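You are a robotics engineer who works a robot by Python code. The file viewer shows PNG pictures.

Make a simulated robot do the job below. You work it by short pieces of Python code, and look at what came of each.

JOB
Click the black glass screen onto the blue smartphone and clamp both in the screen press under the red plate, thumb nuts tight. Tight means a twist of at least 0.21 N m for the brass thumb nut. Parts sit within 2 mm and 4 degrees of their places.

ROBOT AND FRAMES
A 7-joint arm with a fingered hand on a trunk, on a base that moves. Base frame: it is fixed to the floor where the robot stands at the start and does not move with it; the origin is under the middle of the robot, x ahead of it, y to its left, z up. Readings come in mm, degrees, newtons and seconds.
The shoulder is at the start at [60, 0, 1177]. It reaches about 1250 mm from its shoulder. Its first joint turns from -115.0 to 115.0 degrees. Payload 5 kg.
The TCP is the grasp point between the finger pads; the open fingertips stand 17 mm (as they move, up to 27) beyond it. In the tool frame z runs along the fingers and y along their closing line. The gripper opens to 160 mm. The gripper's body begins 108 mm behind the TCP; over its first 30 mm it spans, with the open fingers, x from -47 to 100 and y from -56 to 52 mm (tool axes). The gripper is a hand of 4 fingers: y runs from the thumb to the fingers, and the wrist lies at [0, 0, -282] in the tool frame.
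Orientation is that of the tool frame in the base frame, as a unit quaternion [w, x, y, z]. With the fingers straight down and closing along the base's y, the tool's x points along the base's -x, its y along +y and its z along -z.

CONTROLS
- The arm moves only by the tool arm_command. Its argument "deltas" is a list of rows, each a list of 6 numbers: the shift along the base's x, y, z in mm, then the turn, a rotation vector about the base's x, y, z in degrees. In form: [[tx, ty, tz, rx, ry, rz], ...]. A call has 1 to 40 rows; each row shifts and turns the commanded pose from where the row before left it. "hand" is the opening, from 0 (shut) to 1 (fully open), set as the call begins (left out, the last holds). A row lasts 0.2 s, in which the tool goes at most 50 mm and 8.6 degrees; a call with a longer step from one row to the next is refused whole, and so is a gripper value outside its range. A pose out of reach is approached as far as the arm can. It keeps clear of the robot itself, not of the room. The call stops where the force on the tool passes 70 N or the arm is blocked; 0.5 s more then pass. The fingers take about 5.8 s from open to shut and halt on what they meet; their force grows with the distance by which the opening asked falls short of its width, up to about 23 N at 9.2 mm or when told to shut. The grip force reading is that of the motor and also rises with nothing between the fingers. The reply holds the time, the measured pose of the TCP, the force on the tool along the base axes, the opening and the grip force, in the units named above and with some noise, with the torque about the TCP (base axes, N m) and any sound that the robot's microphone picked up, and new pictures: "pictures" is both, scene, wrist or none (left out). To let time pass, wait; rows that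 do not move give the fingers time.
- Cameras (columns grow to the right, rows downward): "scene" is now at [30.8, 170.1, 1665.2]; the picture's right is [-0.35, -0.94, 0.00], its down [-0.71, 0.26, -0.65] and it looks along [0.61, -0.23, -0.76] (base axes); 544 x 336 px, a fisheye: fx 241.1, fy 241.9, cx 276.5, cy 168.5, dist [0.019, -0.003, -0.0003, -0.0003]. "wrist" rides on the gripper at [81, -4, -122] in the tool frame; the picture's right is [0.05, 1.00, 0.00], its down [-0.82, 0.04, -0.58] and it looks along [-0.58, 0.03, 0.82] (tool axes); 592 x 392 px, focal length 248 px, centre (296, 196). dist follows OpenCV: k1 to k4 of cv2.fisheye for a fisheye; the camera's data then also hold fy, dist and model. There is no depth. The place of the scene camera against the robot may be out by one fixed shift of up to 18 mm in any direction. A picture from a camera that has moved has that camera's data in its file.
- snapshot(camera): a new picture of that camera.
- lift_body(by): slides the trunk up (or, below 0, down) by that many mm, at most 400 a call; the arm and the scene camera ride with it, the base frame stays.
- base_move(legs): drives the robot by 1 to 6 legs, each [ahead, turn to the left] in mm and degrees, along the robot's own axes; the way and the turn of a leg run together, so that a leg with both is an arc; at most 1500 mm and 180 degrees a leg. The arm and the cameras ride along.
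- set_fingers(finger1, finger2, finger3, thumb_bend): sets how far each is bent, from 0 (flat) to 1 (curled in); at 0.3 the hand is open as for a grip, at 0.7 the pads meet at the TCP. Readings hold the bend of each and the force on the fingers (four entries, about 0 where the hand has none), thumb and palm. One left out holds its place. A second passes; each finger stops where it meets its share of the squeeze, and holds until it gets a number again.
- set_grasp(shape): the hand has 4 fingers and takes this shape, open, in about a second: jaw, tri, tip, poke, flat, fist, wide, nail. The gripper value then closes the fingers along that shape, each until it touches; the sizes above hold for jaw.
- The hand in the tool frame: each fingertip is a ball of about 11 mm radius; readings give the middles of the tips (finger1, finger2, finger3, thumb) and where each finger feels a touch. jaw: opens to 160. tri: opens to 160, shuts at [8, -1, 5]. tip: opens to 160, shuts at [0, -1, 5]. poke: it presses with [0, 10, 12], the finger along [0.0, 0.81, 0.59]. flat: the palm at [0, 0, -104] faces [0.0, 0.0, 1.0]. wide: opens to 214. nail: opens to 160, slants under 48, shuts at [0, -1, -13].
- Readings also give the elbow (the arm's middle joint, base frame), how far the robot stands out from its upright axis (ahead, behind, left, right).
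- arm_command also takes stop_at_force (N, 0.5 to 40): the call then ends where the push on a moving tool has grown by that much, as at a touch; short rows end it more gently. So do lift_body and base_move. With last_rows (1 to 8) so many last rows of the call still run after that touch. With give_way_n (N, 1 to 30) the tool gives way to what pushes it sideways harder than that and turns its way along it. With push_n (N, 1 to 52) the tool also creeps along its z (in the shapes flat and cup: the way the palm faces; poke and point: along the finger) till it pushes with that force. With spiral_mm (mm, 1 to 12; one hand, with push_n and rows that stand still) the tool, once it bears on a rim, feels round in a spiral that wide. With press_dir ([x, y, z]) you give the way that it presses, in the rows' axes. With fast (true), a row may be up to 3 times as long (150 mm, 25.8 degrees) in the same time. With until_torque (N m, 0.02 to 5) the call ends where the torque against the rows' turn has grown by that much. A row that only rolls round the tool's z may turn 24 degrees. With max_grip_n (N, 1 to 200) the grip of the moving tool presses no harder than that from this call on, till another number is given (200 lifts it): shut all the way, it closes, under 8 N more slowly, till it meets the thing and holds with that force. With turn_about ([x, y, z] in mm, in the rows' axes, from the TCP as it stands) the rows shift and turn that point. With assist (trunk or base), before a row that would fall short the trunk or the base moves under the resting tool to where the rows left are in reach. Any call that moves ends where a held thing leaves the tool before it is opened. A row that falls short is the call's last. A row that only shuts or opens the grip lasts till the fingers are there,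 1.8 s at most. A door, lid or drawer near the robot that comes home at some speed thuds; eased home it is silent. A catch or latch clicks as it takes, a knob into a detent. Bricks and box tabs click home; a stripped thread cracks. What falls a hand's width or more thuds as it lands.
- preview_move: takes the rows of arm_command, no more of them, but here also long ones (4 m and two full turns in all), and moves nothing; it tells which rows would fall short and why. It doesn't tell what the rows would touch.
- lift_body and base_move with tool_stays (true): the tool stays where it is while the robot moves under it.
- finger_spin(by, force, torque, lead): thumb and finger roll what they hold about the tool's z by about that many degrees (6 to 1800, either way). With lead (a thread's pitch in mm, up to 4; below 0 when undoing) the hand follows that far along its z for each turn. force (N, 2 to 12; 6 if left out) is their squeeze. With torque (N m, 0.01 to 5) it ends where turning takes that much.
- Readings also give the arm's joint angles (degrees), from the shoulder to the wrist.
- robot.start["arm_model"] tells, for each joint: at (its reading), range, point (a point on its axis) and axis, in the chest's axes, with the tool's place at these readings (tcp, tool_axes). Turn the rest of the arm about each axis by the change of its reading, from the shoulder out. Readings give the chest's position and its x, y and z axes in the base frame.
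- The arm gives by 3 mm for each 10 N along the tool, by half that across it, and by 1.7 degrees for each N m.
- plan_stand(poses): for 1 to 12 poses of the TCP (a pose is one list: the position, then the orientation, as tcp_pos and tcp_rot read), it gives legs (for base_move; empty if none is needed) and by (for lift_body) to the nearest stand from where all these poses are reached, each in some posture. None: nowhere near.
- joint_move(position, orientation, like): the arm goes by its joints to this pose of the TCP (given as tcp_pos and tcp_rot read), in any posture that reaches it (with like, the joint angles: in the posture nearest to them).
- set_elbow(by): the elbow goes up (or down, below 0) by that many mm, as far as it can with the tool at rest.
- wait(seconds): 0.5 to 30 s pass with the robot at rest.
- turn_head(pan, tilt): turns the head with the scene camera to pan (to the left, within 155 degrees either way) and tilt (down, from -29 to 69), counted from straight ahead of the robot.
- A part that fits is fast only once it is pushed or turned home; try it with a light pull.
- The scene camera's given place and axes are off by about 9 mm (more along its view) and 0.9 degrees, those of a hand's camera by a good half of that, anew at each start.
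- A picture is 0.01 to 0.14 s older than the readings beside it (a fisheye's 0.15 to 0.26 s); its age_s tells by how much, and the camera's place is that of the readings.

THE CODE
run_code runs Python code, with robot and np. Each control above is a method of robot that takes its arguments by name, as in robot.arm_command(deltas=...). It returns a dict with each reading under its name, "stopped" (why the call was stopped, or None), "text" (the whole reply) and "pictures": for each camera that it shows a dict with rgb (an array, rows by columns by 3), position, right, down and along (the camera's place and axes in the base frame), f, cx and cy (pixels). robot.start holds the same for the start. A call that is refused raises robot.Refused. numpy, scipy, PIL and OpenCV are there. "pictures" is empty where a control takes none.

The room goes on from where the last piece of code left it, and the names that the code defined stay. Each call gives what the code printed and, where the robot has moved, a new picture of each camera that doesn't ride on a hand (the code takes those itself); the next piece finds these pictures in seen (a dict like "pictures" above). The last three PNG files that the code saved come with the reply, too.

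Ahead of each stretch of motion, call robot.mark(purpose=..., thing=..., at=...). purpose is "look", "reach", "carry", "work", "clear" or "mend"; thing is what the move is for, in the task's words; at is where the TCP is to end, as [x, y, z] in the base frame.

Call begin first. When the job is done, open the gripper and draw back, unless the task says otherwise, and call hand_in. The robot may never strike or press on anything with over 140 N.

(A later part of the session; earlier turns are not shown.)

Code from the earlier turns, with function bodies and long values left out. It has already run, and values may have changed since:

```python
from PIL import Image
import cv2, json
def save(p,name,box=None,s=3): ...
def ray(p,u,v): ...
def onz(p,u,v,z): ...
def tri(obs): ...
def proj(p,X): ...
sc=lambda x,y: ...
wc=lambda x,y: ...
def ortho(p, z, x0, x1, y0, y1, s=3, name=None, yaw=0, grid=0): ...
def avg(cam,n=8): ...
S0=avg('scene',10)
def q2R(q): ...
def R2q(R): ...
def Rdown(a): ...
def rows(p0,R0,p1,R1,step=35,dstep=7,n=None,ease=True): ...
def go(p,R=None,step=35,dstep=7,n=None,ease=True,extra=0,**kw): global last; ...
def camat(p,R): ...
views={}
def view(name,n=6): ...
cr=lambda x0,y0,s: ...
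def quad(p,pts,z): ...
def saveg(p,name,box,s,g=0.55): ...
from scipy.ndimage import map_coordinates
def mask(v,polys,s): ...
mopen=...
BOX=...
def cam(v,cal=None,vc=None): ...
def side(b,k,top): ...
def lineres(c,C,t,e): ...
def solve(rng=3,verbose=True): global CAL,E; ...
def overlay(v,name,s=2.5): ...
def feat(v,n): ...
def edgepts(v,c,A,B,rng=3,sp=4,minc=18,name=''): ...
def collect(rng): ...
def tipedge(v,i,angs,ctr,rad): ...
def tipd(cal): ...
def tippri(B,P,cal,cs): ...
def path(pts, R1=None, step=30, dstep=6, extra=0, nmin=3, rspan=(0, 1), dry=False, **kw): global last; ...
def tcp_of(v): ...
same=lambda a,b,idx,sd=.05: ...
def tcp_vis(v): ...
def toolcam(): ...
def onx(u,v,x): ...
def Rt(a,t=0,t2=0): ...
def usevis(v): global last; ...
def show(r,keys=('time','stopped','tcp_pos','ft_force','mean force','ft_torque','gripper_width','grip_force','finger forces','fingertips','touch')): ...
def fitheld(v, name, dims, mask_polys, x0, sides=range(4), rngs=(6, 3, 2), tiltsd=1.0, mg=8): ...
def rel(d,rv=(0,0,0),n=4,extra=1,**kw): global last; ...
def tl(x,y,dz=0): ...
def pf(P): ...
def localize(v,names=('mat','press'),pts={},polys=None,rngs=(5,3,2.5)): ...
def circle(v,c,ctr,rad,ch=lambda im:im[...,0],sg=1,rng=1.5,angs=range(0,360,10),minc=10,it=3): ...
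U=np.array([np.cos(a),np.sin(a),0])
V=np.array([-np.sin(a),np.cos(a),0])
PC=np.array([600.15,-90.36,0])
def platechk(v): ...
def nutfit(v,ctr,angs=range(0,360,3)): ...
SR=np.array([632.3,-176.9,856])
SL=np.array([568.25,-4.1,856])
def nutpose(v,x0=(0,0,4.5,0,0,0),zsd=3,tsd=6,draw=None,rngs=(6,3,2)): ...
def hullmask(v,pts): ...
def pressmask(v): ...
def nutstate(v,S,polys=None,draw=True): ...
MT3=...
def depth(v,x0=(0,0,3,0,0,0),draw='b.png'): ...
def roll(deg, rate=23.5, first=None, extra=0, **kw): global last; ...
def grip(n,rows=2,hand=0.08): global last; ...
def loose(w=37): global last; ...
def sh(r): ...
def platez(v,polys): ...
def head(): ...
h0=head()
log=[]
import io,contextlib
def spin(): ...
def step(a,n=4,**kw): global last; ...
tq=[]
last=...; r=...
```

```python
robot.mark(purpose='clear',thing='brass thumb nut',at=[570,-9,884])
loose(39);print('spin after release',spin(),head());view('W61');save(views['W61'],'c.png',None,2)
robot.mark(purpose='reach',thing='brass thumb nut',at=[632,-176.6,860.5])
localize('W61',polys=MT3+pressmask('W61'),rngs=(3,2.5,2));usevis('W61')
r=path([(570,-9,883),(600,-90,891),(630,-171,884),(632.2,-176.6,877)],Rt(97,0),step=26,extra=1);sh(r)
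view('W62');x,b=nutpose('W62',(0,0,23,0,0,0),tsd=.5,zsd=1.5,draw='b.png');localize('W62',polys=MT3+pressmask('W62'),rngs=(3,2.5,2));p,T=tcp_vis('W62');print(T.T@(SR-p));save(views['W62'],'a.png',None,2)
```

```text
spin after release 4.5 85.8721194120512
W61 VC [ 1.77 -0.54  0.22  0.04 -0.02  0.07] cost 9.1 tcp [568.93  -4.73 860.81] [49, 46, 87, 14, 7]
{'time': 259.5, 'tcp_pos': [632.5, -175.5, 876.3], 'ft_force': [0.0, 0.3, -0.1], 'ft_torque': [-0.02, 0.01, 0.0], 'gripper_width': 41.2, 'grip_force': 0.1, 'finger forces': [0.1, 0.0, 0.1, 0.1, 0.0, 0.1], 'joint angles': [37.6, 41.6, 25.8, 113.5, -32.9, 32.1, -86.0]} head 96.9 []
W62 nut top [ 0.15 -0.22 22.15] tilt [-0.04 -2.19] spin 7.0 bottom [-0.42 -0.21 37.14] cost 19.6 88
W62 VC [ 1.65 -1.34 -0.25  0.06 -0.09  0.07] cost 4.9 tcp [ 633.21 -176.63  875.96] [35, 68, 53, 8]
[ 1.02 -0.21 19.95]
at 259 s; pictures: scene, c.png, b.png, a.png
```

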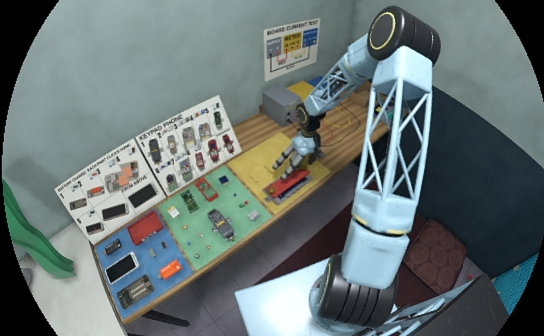

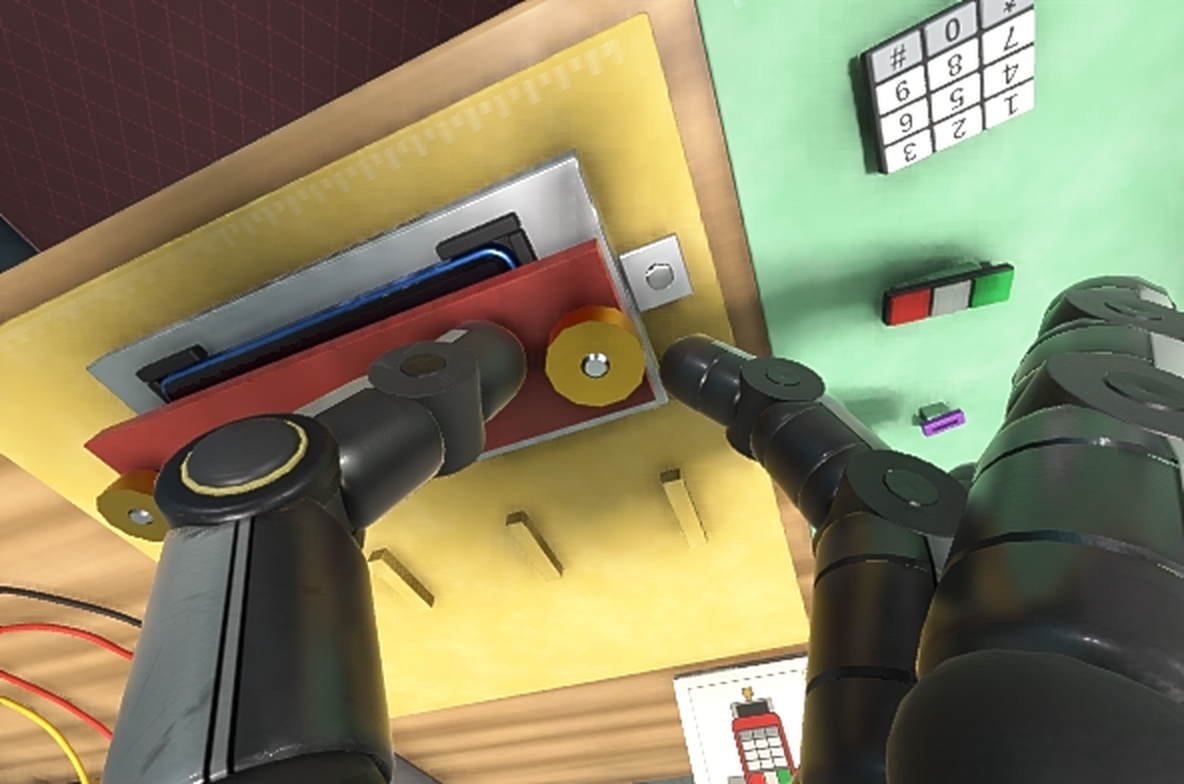

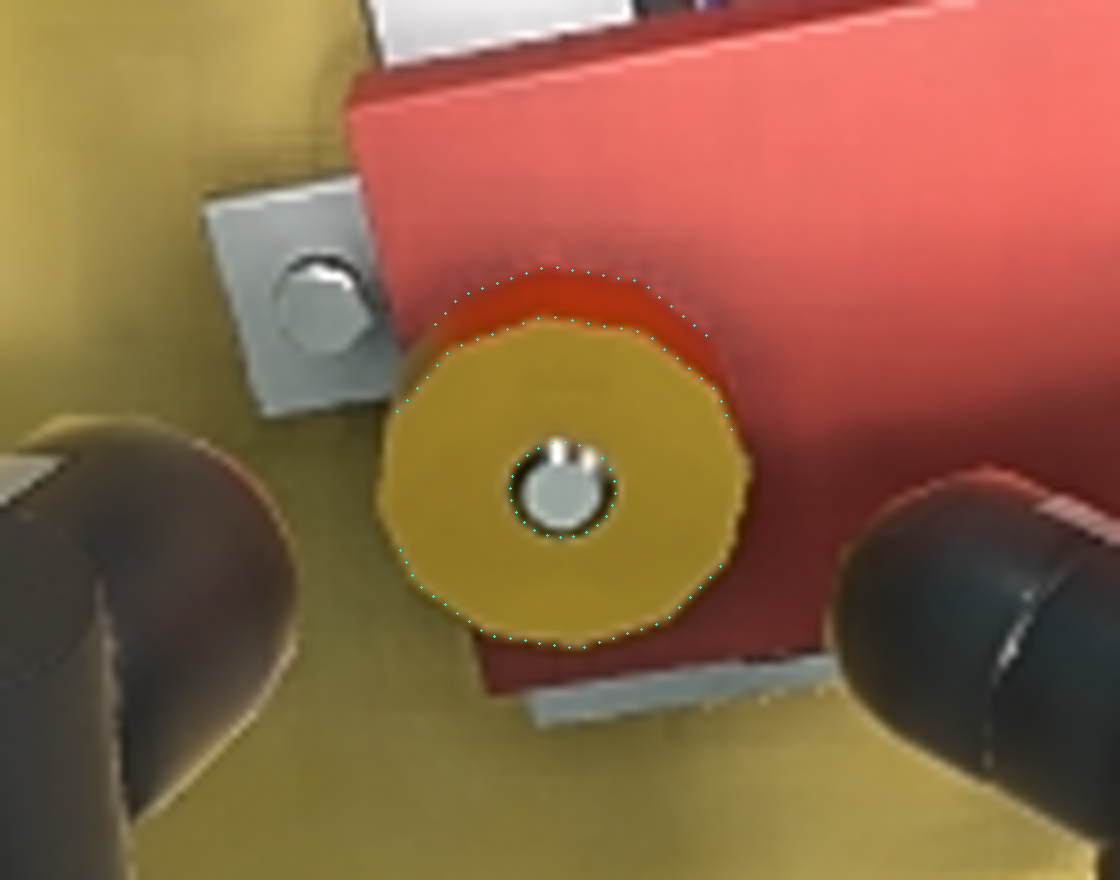

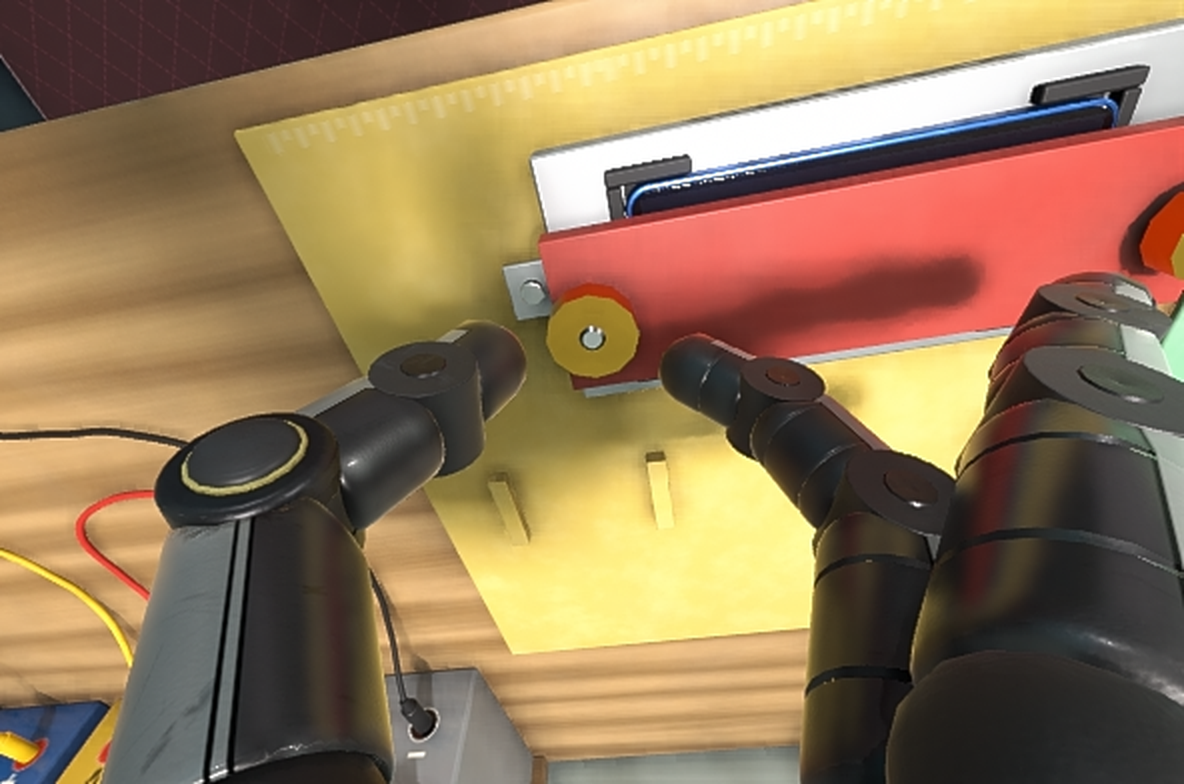

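```python
r=rel(tl(.9,-.1,-15.2),n=4,extra=1);sh(r)
robot.mark(purpose='work',thing='brass thumb nut',at=[632.3,-176.8,860.7])
sh(grip(20,rows=3));print(spin())
for i in range(10):
    r=step(12,n=3,until_torque=0.22)
    if r['stopped'] or r['ft_torque'][2]>.26: break
```

```text
{'time': 260.5, 'tcp_pos': [631.9, -176.1, 860.4], 'ft_force': [-0.5, 0.4, 0.1], 'ft_torque': [0.01, -0.03, 0.01], 'gripper_width': 41.2, 'grip_force': 0.1, 'finger forces': [0.1, 0.1, 0.0, 0.0, 0.1, 0.0], 'joint angles': [36.8, 42.9, 24.6, 113.5, -33.8, 30.6, -85.3]} head 96.9 []
{'time': 262.2, 'tcp_pos': [631.8, -176.0, 860.1], 'ft_force': [0.0, -0.5, -0.5], 'ft_torque': [-0.02, 0.01, -0.09], 'gripper_width': 26.9, 'grip_force': 20.2, 'finger forces': [0.0, 16.8, 0.0, 0.0, 17.2, 0.1], 'touch': [None, [0.7, 15.7, 5.4], None, [-2.2, -14.8, 4.3]], 'joint angles': [36.7, 42.8, 24.5, 113.6, -33.8, 30.6, -85.1]} head 96.9 []
6.4
head 85.2 tq [0.01, -0.01, 0.13] F [-0.9, -0.2, -0.8] grip 19.6 [0.1, 16.3, 0.1, 0.1, 16.6, 0.0] 26.3 spin -0.6 None []
head 73.0 tq [-0.04, 0.02, 0.16] F [0.1, -1.4, -0.4] grip 20.1 [0.1, 16.2, 0.0, 0.1, 17.7, 0.1] 26.3 spin -2.6 None []
head 61.4 tq [-0.01, -0.01, 0.18] F [0.0, -1.0, -0.5] grip 20.0 [0.0, 16.6, 0.0, 0.1, 17.6, 0.1] 26.4 spin -6.0 None []
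head 49.4 tq [-0.06, 0.04, 0.2] F [-1.0, -0.8, 0.2] grip 19.9 [0.0, 17.3, 0.1, 0.1, 17.6, 0.0] 26.4 spin -7.2 None []
head 37.4 tq [-0.04, 0.06, 0.28] F [0.5, -0.8, 1.4] grip 20.4 [0.0, 18.2, 0.1, 0.0, 19.4, 0.1] 26.4 spin -11.4 None []
at 267 s; pictures: scene
```

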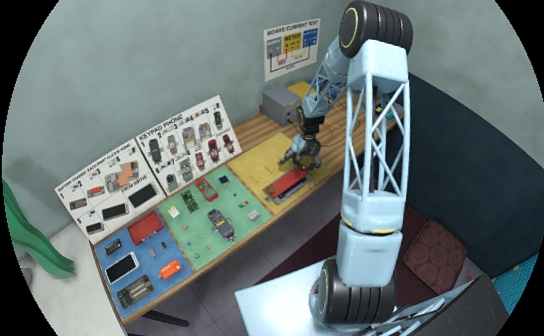

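```python
r=step(12,n=3,until_torque=0.15)
tq=[]
for i in range(4):
    r=last=robot.arm_command(deltas=[[0]*6]);tq.append(r['ft_torque'][2])
print(tq,spin(),head());sh(r)
```

```text
head 25.6 tq [-0.04, 0.08, 0.35] F [-0.5, -1.1, 2.9] grip 19.7 [0.1, 18.8, 0.1, 0.1, 21.4, 0.1] 26.4 spin -13.4 None []
[0.36, 0.33, 0.31, 0.33] -13.7 25.57645930010314
{'time': 269.1, 'tcp_pos': [631.7, -177.1, 860.8], 'ft_force': [0.5, -1.5, 2.3], 'ft_torque': [-0.02, 0.06, 0.33], 'gripper_width': 26.4, 'grip_force': 20.1, 'finger forces': [0.0, 19.3, 0.0, 0.0, 20.4, 0.0], 'touch': [None, [-0.2, 14.9, 4.6], None, [1.9, -15.6, 5.9]], 'joint angles': [23.3, 40.3, 7.7, 113.3, -11.2, 27.4, -33.0]} head 25.6 []
at 269 s; pictures: scene
```

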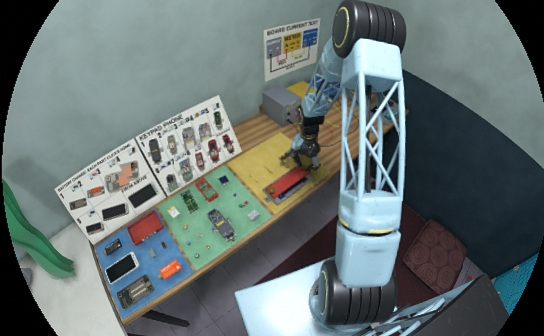

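```python
r=last=robot.arm_command(deltas=[[0,0,.25,0,0,-2.5]]*3,until_torque=0.12);sh(r)
tq=[r['ft_torque'][2]]
for i in range(3):
    r=last=robot.arm_command(deltas=[[0]*6]);tq.append(r['ft_torque'][2])
print(tq,spin(),head());sh(r)
```

```text
{'time': 270.0, 'tcp_pos': [631.8, -177.1, 861.3], 'ft_force': [-1.8, -1.8, 1.1], 'ft_torque': [-0.04, 0.08, 0.43], 'gripper_width': 26.4, 'grip_force': 20.0, 'finger forces': [0.0, 19.1, 0.1, 0.0, 21.1, 0.0], 'touch': [None, [-2.2, 15.2, 6.1], None, [2.1, -15.2, 5.9]], 'joint angles': [21.6, 40.1, 5.7, 113.5, -8.9, 26.9, -27.4]} head 18.2 []
[0.43, 0.42, 0.44, 0.39] 14.3 18.23123048410619
{'time': 270.9, 'tcp_pos': [631.8, -177.1, 861.2], 'ft_force': [-2.4, -0.6, 0.7], 'ft_torque': [0.0, 0.08, 0.39], 'gripper_width': 26.4, 'grip_force': 19.8, 'finger forces': [0.0, 19.1, 0.0, 0.0, 21.4, 0.0], 'touch': [None, [-2.7, 15.2, 6.1], None, [2.3, -14.2, 5.7]], 'joint angles': [21.6, 40.1, 5.7, 113.5, -9.0, 26.9, -27.4]} head 18.2 []
at 271 s; pictures: scene
```

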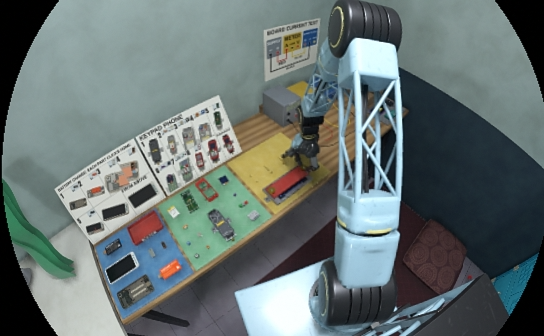

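```python
robot.mark(purpose='clear',thing='brass thumb nut',at=[630,-172,884])
loose(39);print('spin after release',spin(),head());view('W63');localize('W63',polys=MT3+pressmask('W63'),rngs=(3,2.5,2));usevis('W63')
robot.mark(purpose='reach',thing='brass thumb nut',at=[568.3,-4.1,861])
r=path([(630,-172,883),(600,-90,890),(570,-9,884),(568.2,-4.0,877)],Rt(22,0),step=26,extra=1);sh(r)
view('W64');x,b=nutpose('W64',(0,0,23,0,0,0),tsd=.5,zsd=1.5,draw='b.png');localize('W64',polys=MT3+pressmask('W64'),rngs=(3,2.5,2));p,T=tcp_vis('W64');print(T.T@(SL-p));save(views['W64'],'a.png',None,2.5)
```

```text
spin after release 13.8 17.566092447954027
W63 VC [ 1.19 -0.12  0.49 -0.03 -0.03 -0.  ] cost 6.4 tcp [ 632.41 -175.06  862.55] [43, 26, 41, 38]
{'time': 275.2, 'tcp_pos': [568.3, -4.3, 876.0], 'ft_force': [-0.7, -0.2, -0.5], 'ft_torque': [-0.01, -0.01, 0.01], 'gripper_width': 41.1, 'grip_force': 0.0, 'finger forces': [0.1, 0.1, 0.1, 0.0, 0.1, 0.1], 'joint angles': [5.2, 33.3, 5.4, 126.4, -8.4, 21.1, -14.3]} head 21.5 []
W64 nut top [-0.4   1.22 21.49] tilt [-0.37 -0.79] spin 0.3 bottom [-0.61  1.32 36.49] cost 21.6 89
W64 VC [ 0.13 -1.09 -0.74 -0.08  0.02  0.04] cost 19.6 tcp [567.07  -5.1  875.6 ] [97, 41, 40, 25, 19, 3]
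[ 0.49  1.58 19.59]
at 275 s; pictures: scene, b.png, a.png
```

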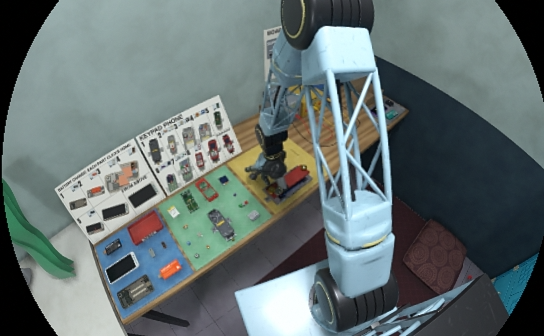

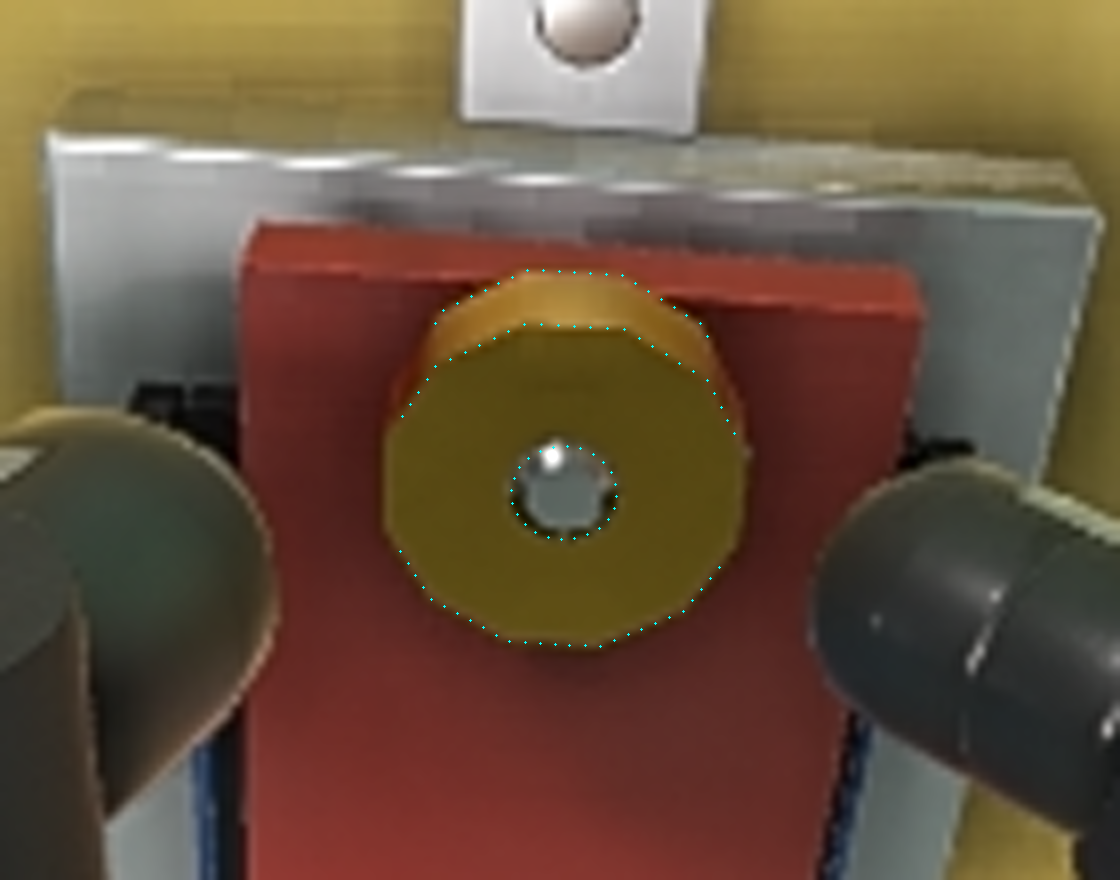

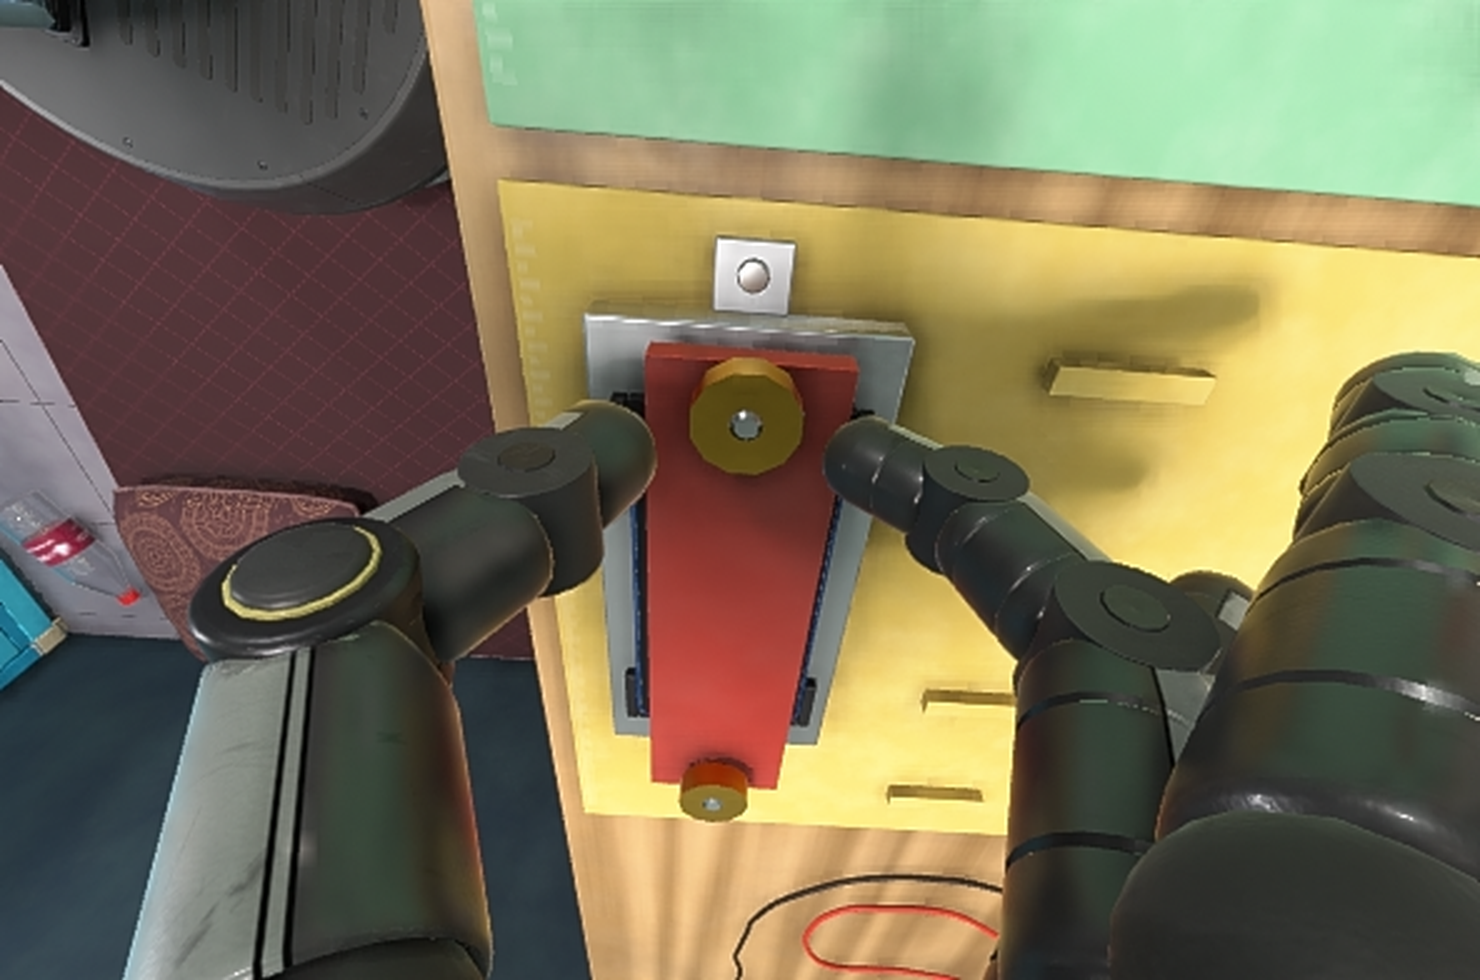

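```python
r=rel(tl(.3,1.1,-14.6),n=4,extra=1);sh(r)
robot.mark(purpose='work',thing='brass thumb nut',at=[568.3,-4.1,861])
sh(grip(20,rows=3));print(spin())
for i,a in enumerate([9,6,6,5,5,5,5]):
    r=step(a,n=3 if i==0 else 2)
    if r['stopped'] or r['ft_torque'][2]>.35: break
tq=[r['ft_torque'][2]]
for i in range(3):
    r=last=robot.arm_command(deltas=[[0]*6]);tq.append(r['ft_torque'][2])
print(tq,spin(),head());sh(r)
```

```text
{'time': 276.5, 'tcp_pos': [567.2, -4.8, 860.3], 'ft_force': [-0.2, 0.3, 0.2], 'ft_torque': [0.0, 0.01, 0.0], 'gripper_width': 41.1, 'grip_force': 0.1, 'finger forces': [0.0, 0.0, 0.0, 0.0, 0.0, 0.0], 'joint angles': [4.9, 35.1, 5.0, 126.2, -8.6, 19.6, -14.1]} head 21.5 []
{'time': 278.2, 'tcp_pos': [567.4, -4.7, 860.1], 'ft_force': [1.6, 1.0, -0.6], 'ft_torque': [0.01, 0.02, 0.0], 'gripper_width': 26.5, 'grip_force': 19.7, 'finger forces': [0.1, 18.0, 0.0, 0.0, 16.1, 0.0], 'touch': [None, [0.0, 15.3, 5.8], None, [0.3, -14.5, 5.1]], 'joint angles': [4.9, 35.2, 5.0, 126.2, -8.6, 19.6, -14.2]} head 21.6 []
1.3
head 13.5 tq [0.0, 0.08, 0.33] F [1.4, 2.8, 0.6] grip 20.2 [0.0, 20.6, 0.0, 0.1, 18.3, 0.0] 26.2 spin -6.5 None []
head 7.4 tq [-0.01, 0.0, 0.19] F [2.4, -2.1, 0.0] grip 20.3 [0.1, 16.4, 0.0, 0.0, 17.5, 0.1] 25.9 spin -12.4 None []
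head 1.0 tq [-0.07, -0.03, 0.18] F [1.8, -6.7, 0.5] grip 20.0 [0.0, 16.0, 0.0, 0.0, 17.3, 0.0] 25.7 spin 7.2 None []
head -3.9 tq [-0.08, 0.03, 0.22] F [-1.0, -8.6, -0.1] grip 19.9 [0.0, 16.1, 0.1, 0.1, 18.6, 0.0] 25.4 spin 6.0 None []
head -9.0 tq [0.01, 0.09, 0.19] F [-1.5, -6.2, 2.9] grip 19.8 [0.0, 17.6, 0.0, 0.1, 18.2, 0.0] 25.4 spin 2.7 None []
head -13.8 tq [0.01, 0.11, 0.14] F [-0.7, -3.6, 3.0] grip 20.1 [0.0, 17.0, 0.1, 0.0, 17.1, 0.1] 25.3 spin -4.2 None []
head -19.1 tq [0.06, 0.09, 0.27] F [1.0, -2.1, 6.1] grip 20.0 [0.1, 17.9, 0.0, 0.0, 18.6, 0.1] 25.3 spin -12.0 None []
[0.27, 0.21, 0.22, 0.22] 15.0 -19.123636152217447
{'time': 284.2, 'tcp_pos': [567.3, -3.9, 863.1], 'ft_force': [-0.1, -1.2, 5.2], 'ft_torque': [0.02, 0.1, 0.22], 'gripper_width': 25.3, 'grip_force': 20.1, 'finger forces': [0.1, 17.9, 0.0, 0.1, 18.3, 0.0], 'touch': [None, [-0.8, 14.4, 7.6], None, [1.5, -13.7, 7.6]], 'joint angles': [-2.1, 34.8, -3.4, 126.2, 6.9, 19.6, 11.8]} head -19.1 []
at 284 s; pictures: scene
```

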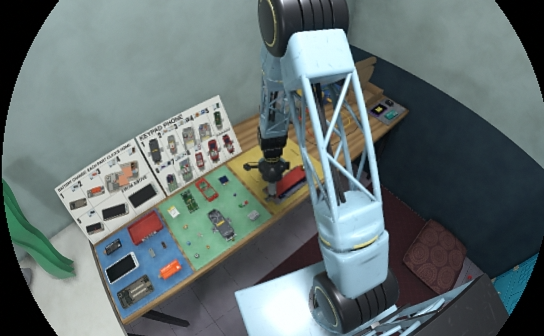

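```python
robot.mark(purpose='clear',thing='brass thumb nut',at=[565,-20,985])
loose(42);print('spin after release',spin(),head())
r=path([(567,-5,905),(565,-20,985)],Rt(20,0),nmin=16,rspan=(.25,1),extra=4,hand=1.0);sh(r)
view('W65');save(views['W65'],'a.png',None,2.5);save(views['W65'],'b.png',(230,70,370,260),6)
localize('W65',polys=mopen+pressmask('W65'),rngs=(3,2.5,2))
h=fitheld('W65','red',BOX['red'][3:5],mopen+hullmask('W65',[SL+[a,b,z] for a in(-17,17) for b in(-17,17) for z in(0,-15)])+hullmask('W65',[SR+[a,b,z] for a in(-17,17) for b in(-17,17) for z in(0,-15)]),[600,-90,20.4,841,0,0],tiltsd=1,mg=3,sides=(0,2,3),rngs=(2,2));print(pf(h[:2]))
S1=avg('scene',6);Image.fromarray(np.vstack([cv2.resize(np.asarray(s['rgb'])[60:320,50:400],None,fx=3,fy=3,interpolation=cv2.INTER_CUBIC) for s in(S0,S1)])).save('c.png')
```

```text
spin after release -10.7 -19.123636152217447
{'time': 290.5, 'tcp_pos': [564.0, -21.6, 984.4], 'ft_force': [0.4, 0.9, 0.0], 'ft_torque': [-0.01, 0.0, 0.0], 'gripper_width': 159.5, 'grip_force': 0.1, 'finger forces': [0.0, 0.0, 0.1, 0.0, 0.0, 0.0], 'joint angles': [7.2, 21.2, 5.3, 126.4, -3.1, 32.3, -19.7]} head 20.1 []
W65 VC [-0.32 -2.1  -0.88  0.02 -0.02  0.03] cost 16.3 tcp [564.36 -20.86 984.31] [21, 83, 55, 37, 36, 36, 3]
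red W65 x,y,head,z,tiltu,tiltv [557.35  28.19  20.22 848.13  -0.    -0.5 ] sd [0.18 0.07 0.09 1.73 1.   0.82] cost 28.3 [21, 10]
[  1.02 126.03]
at 291 s; pictures: scene, a.png, b.png, c.png
```

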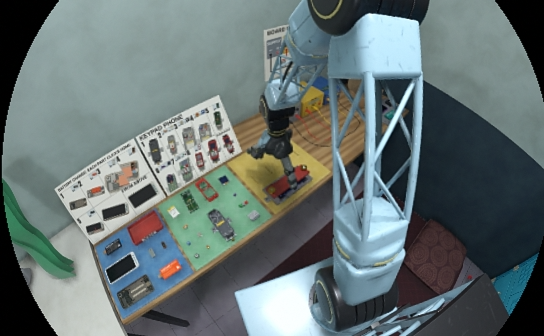

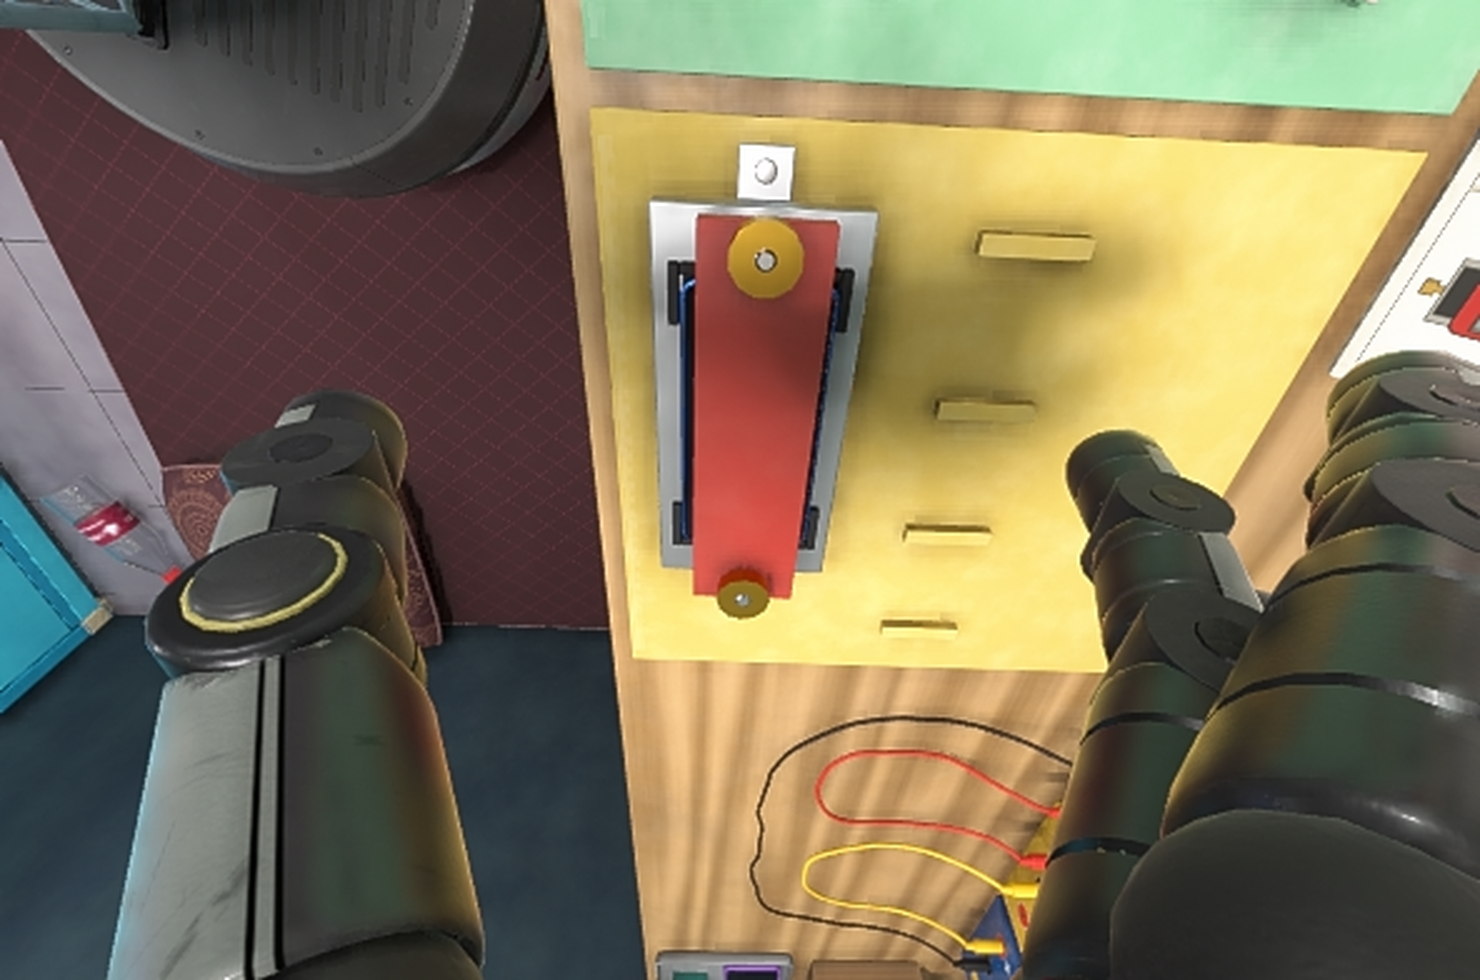

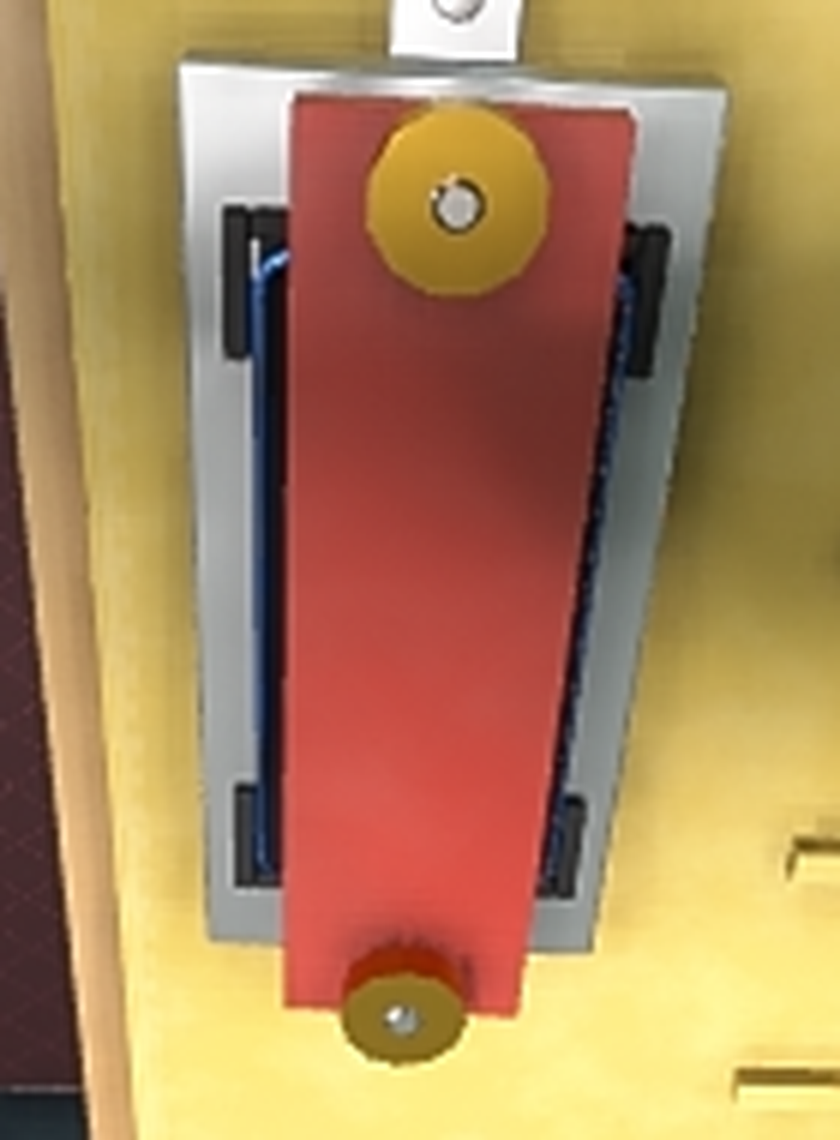

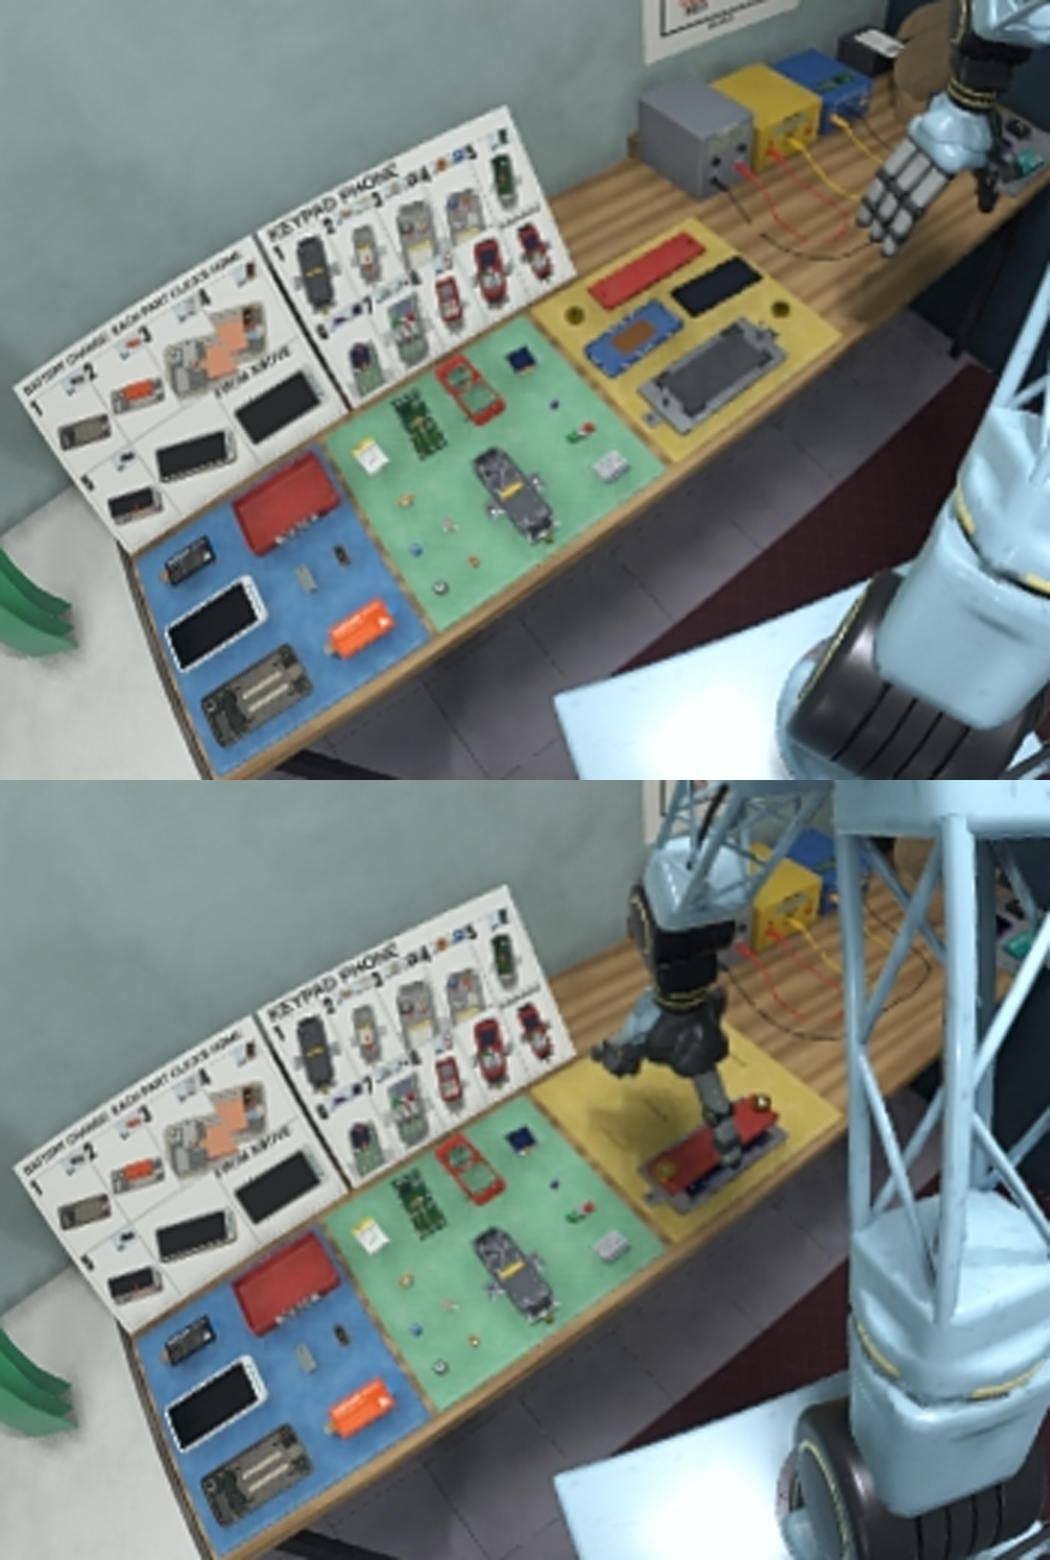

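```python
k=cr(230,70,6);c=cam('W65');P=np.array([pf(onz(c,*k(*q),841)) for q in((291,103),(636,120),(519,1016),(282,1006))]);print(P,P.mean(0))
im=np.asarray(views['W62']['rgb'],float);c=cam('W62');f=im[...,2]-im[...,0]
for sg in(-1,1):
    vv=np.arange(68,80,.1);pr=np.mean([map_coordinates(f,proj(c,PC+U*u+V*(sg*vv)[:,None]+[0,0,826.8]).T[::-1],order=1) for u in(-27,-26,-25)],0);w=np.clip(pr-.5*pr.max(),0,None);print('phone rim at v',sg*(w@vv)/w.sum())
for v0 in(-55,0,55):
    uu=np.arange(-39,-31,.1);pr=np.mean([map_coordinates(f,proj(c,PC+U*uu[:,None]+V*(v0+d)+[0,0,826.8]).T[::-1],order=1) for d in range(-4,5)],0);w=np.clip(pr-.5*pr.max(),0,None);print('phone rim at u',(w@uu)/w.sum())
```

```text
[[ -28.18  103.34]
 [  29.25  103.34]
 [  29.07 -103.7 ]
 [ -29.2  -102.96]] [0.23 0.  ]
code89:5: RuntimeWarning: invalid value encountered in scalar divide
  vv=np.arange(68,80,.1);pr=np.mean([map_coordinates(f,proj(c,PC+U*u+V*(sg*vv)[:,None]+[0,0,826.8]).T[::-1],order=1) for u in(-27,-26,-25)],0);w=np.clip(pr-.5*pr.max(),0,None);print('phone rim at v',sg*(w@vv)/w.sum())
phone rim at v nan
phone rim at v nan
phone rim at u -36.86162921046126
phone rim at u -36.23028569118461
phone rim at u -35.781660377753354
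at 291 s; pictures: none, as the robot has not moved
```

```python
def rect(v,z,s=7,u0=-46,u1=46):
    c=cam(v);us=np.arange(u0,u1,1/s);vs=np.arange(-88,88,1/s);A,B=np.meshgrid(us,vs,indexing='ij')
    uv=proj(c,PC+U*A.reshape(-1,1)+V*B.reshape(-1,1)+[0,0,z]).astype(np.float32)
    im=cv2.remap(np.asarray(views[v]['rgb']),uv[:,0].reshape(A.shape),uv[:,1].reshape(A.shape),cv2.INTER_CUBIC);im=(255*(im/255.)**.7).astype(np.uint8)
    cv2.rectangle(im,(int((88-74.6)*s),int((-u0-35.65)*s)),(int((88+74.6)*s),int((-u0+35.65)*s)),(0,255,0),1);return im
Image.fromarray(np.vstack([rect('W62',826,u1=-15),rect('W61',826,u1=-15),rect('W65',826)])).save('a.png')
```

```text
at 291 s; pictures: a.png
```

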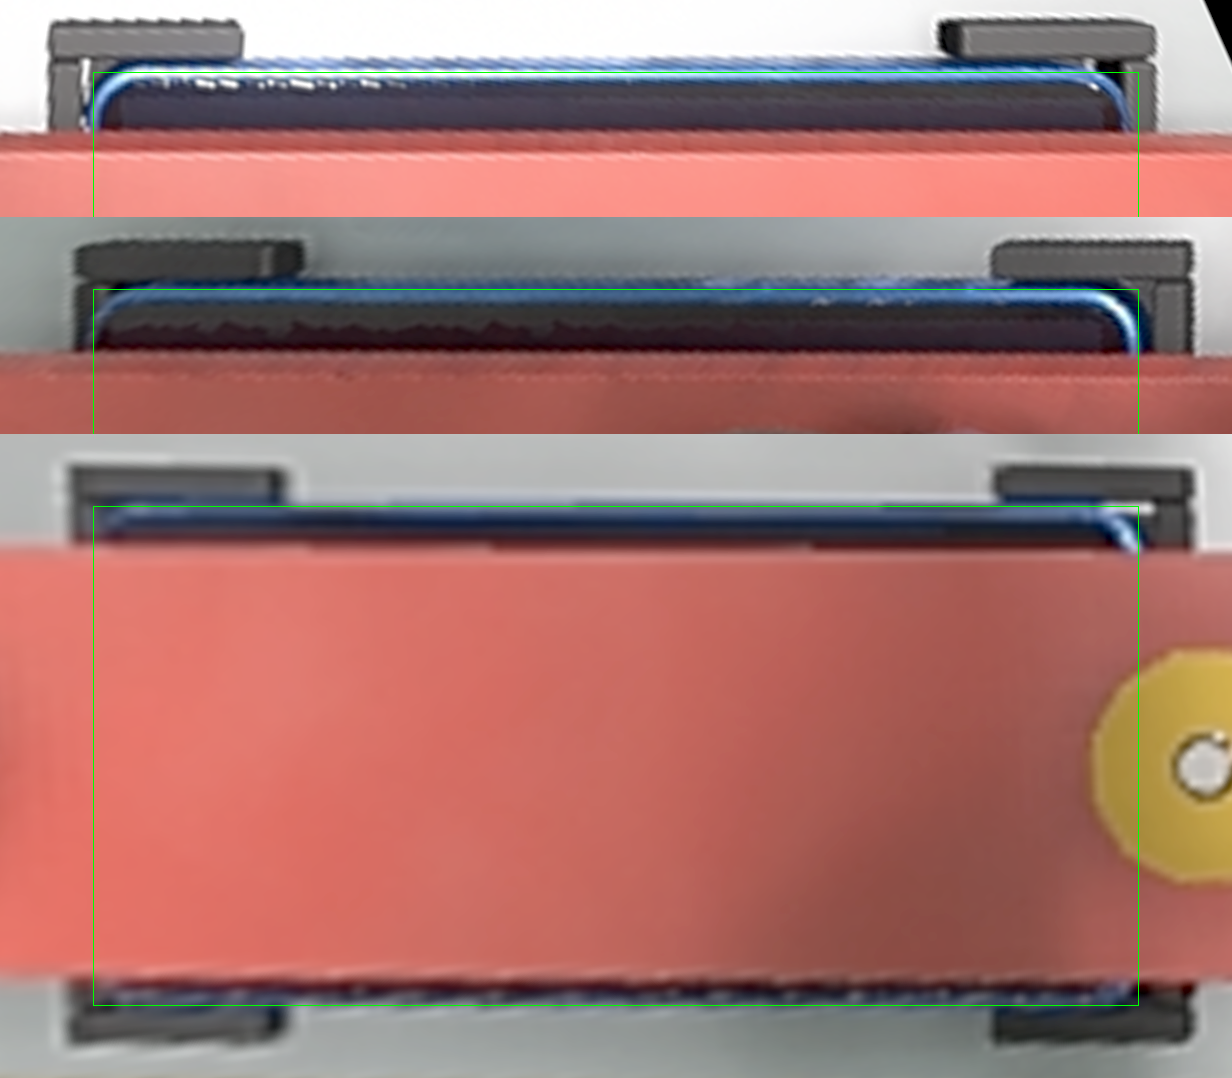

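Request:
hand_in()

```text
Handed in.
```

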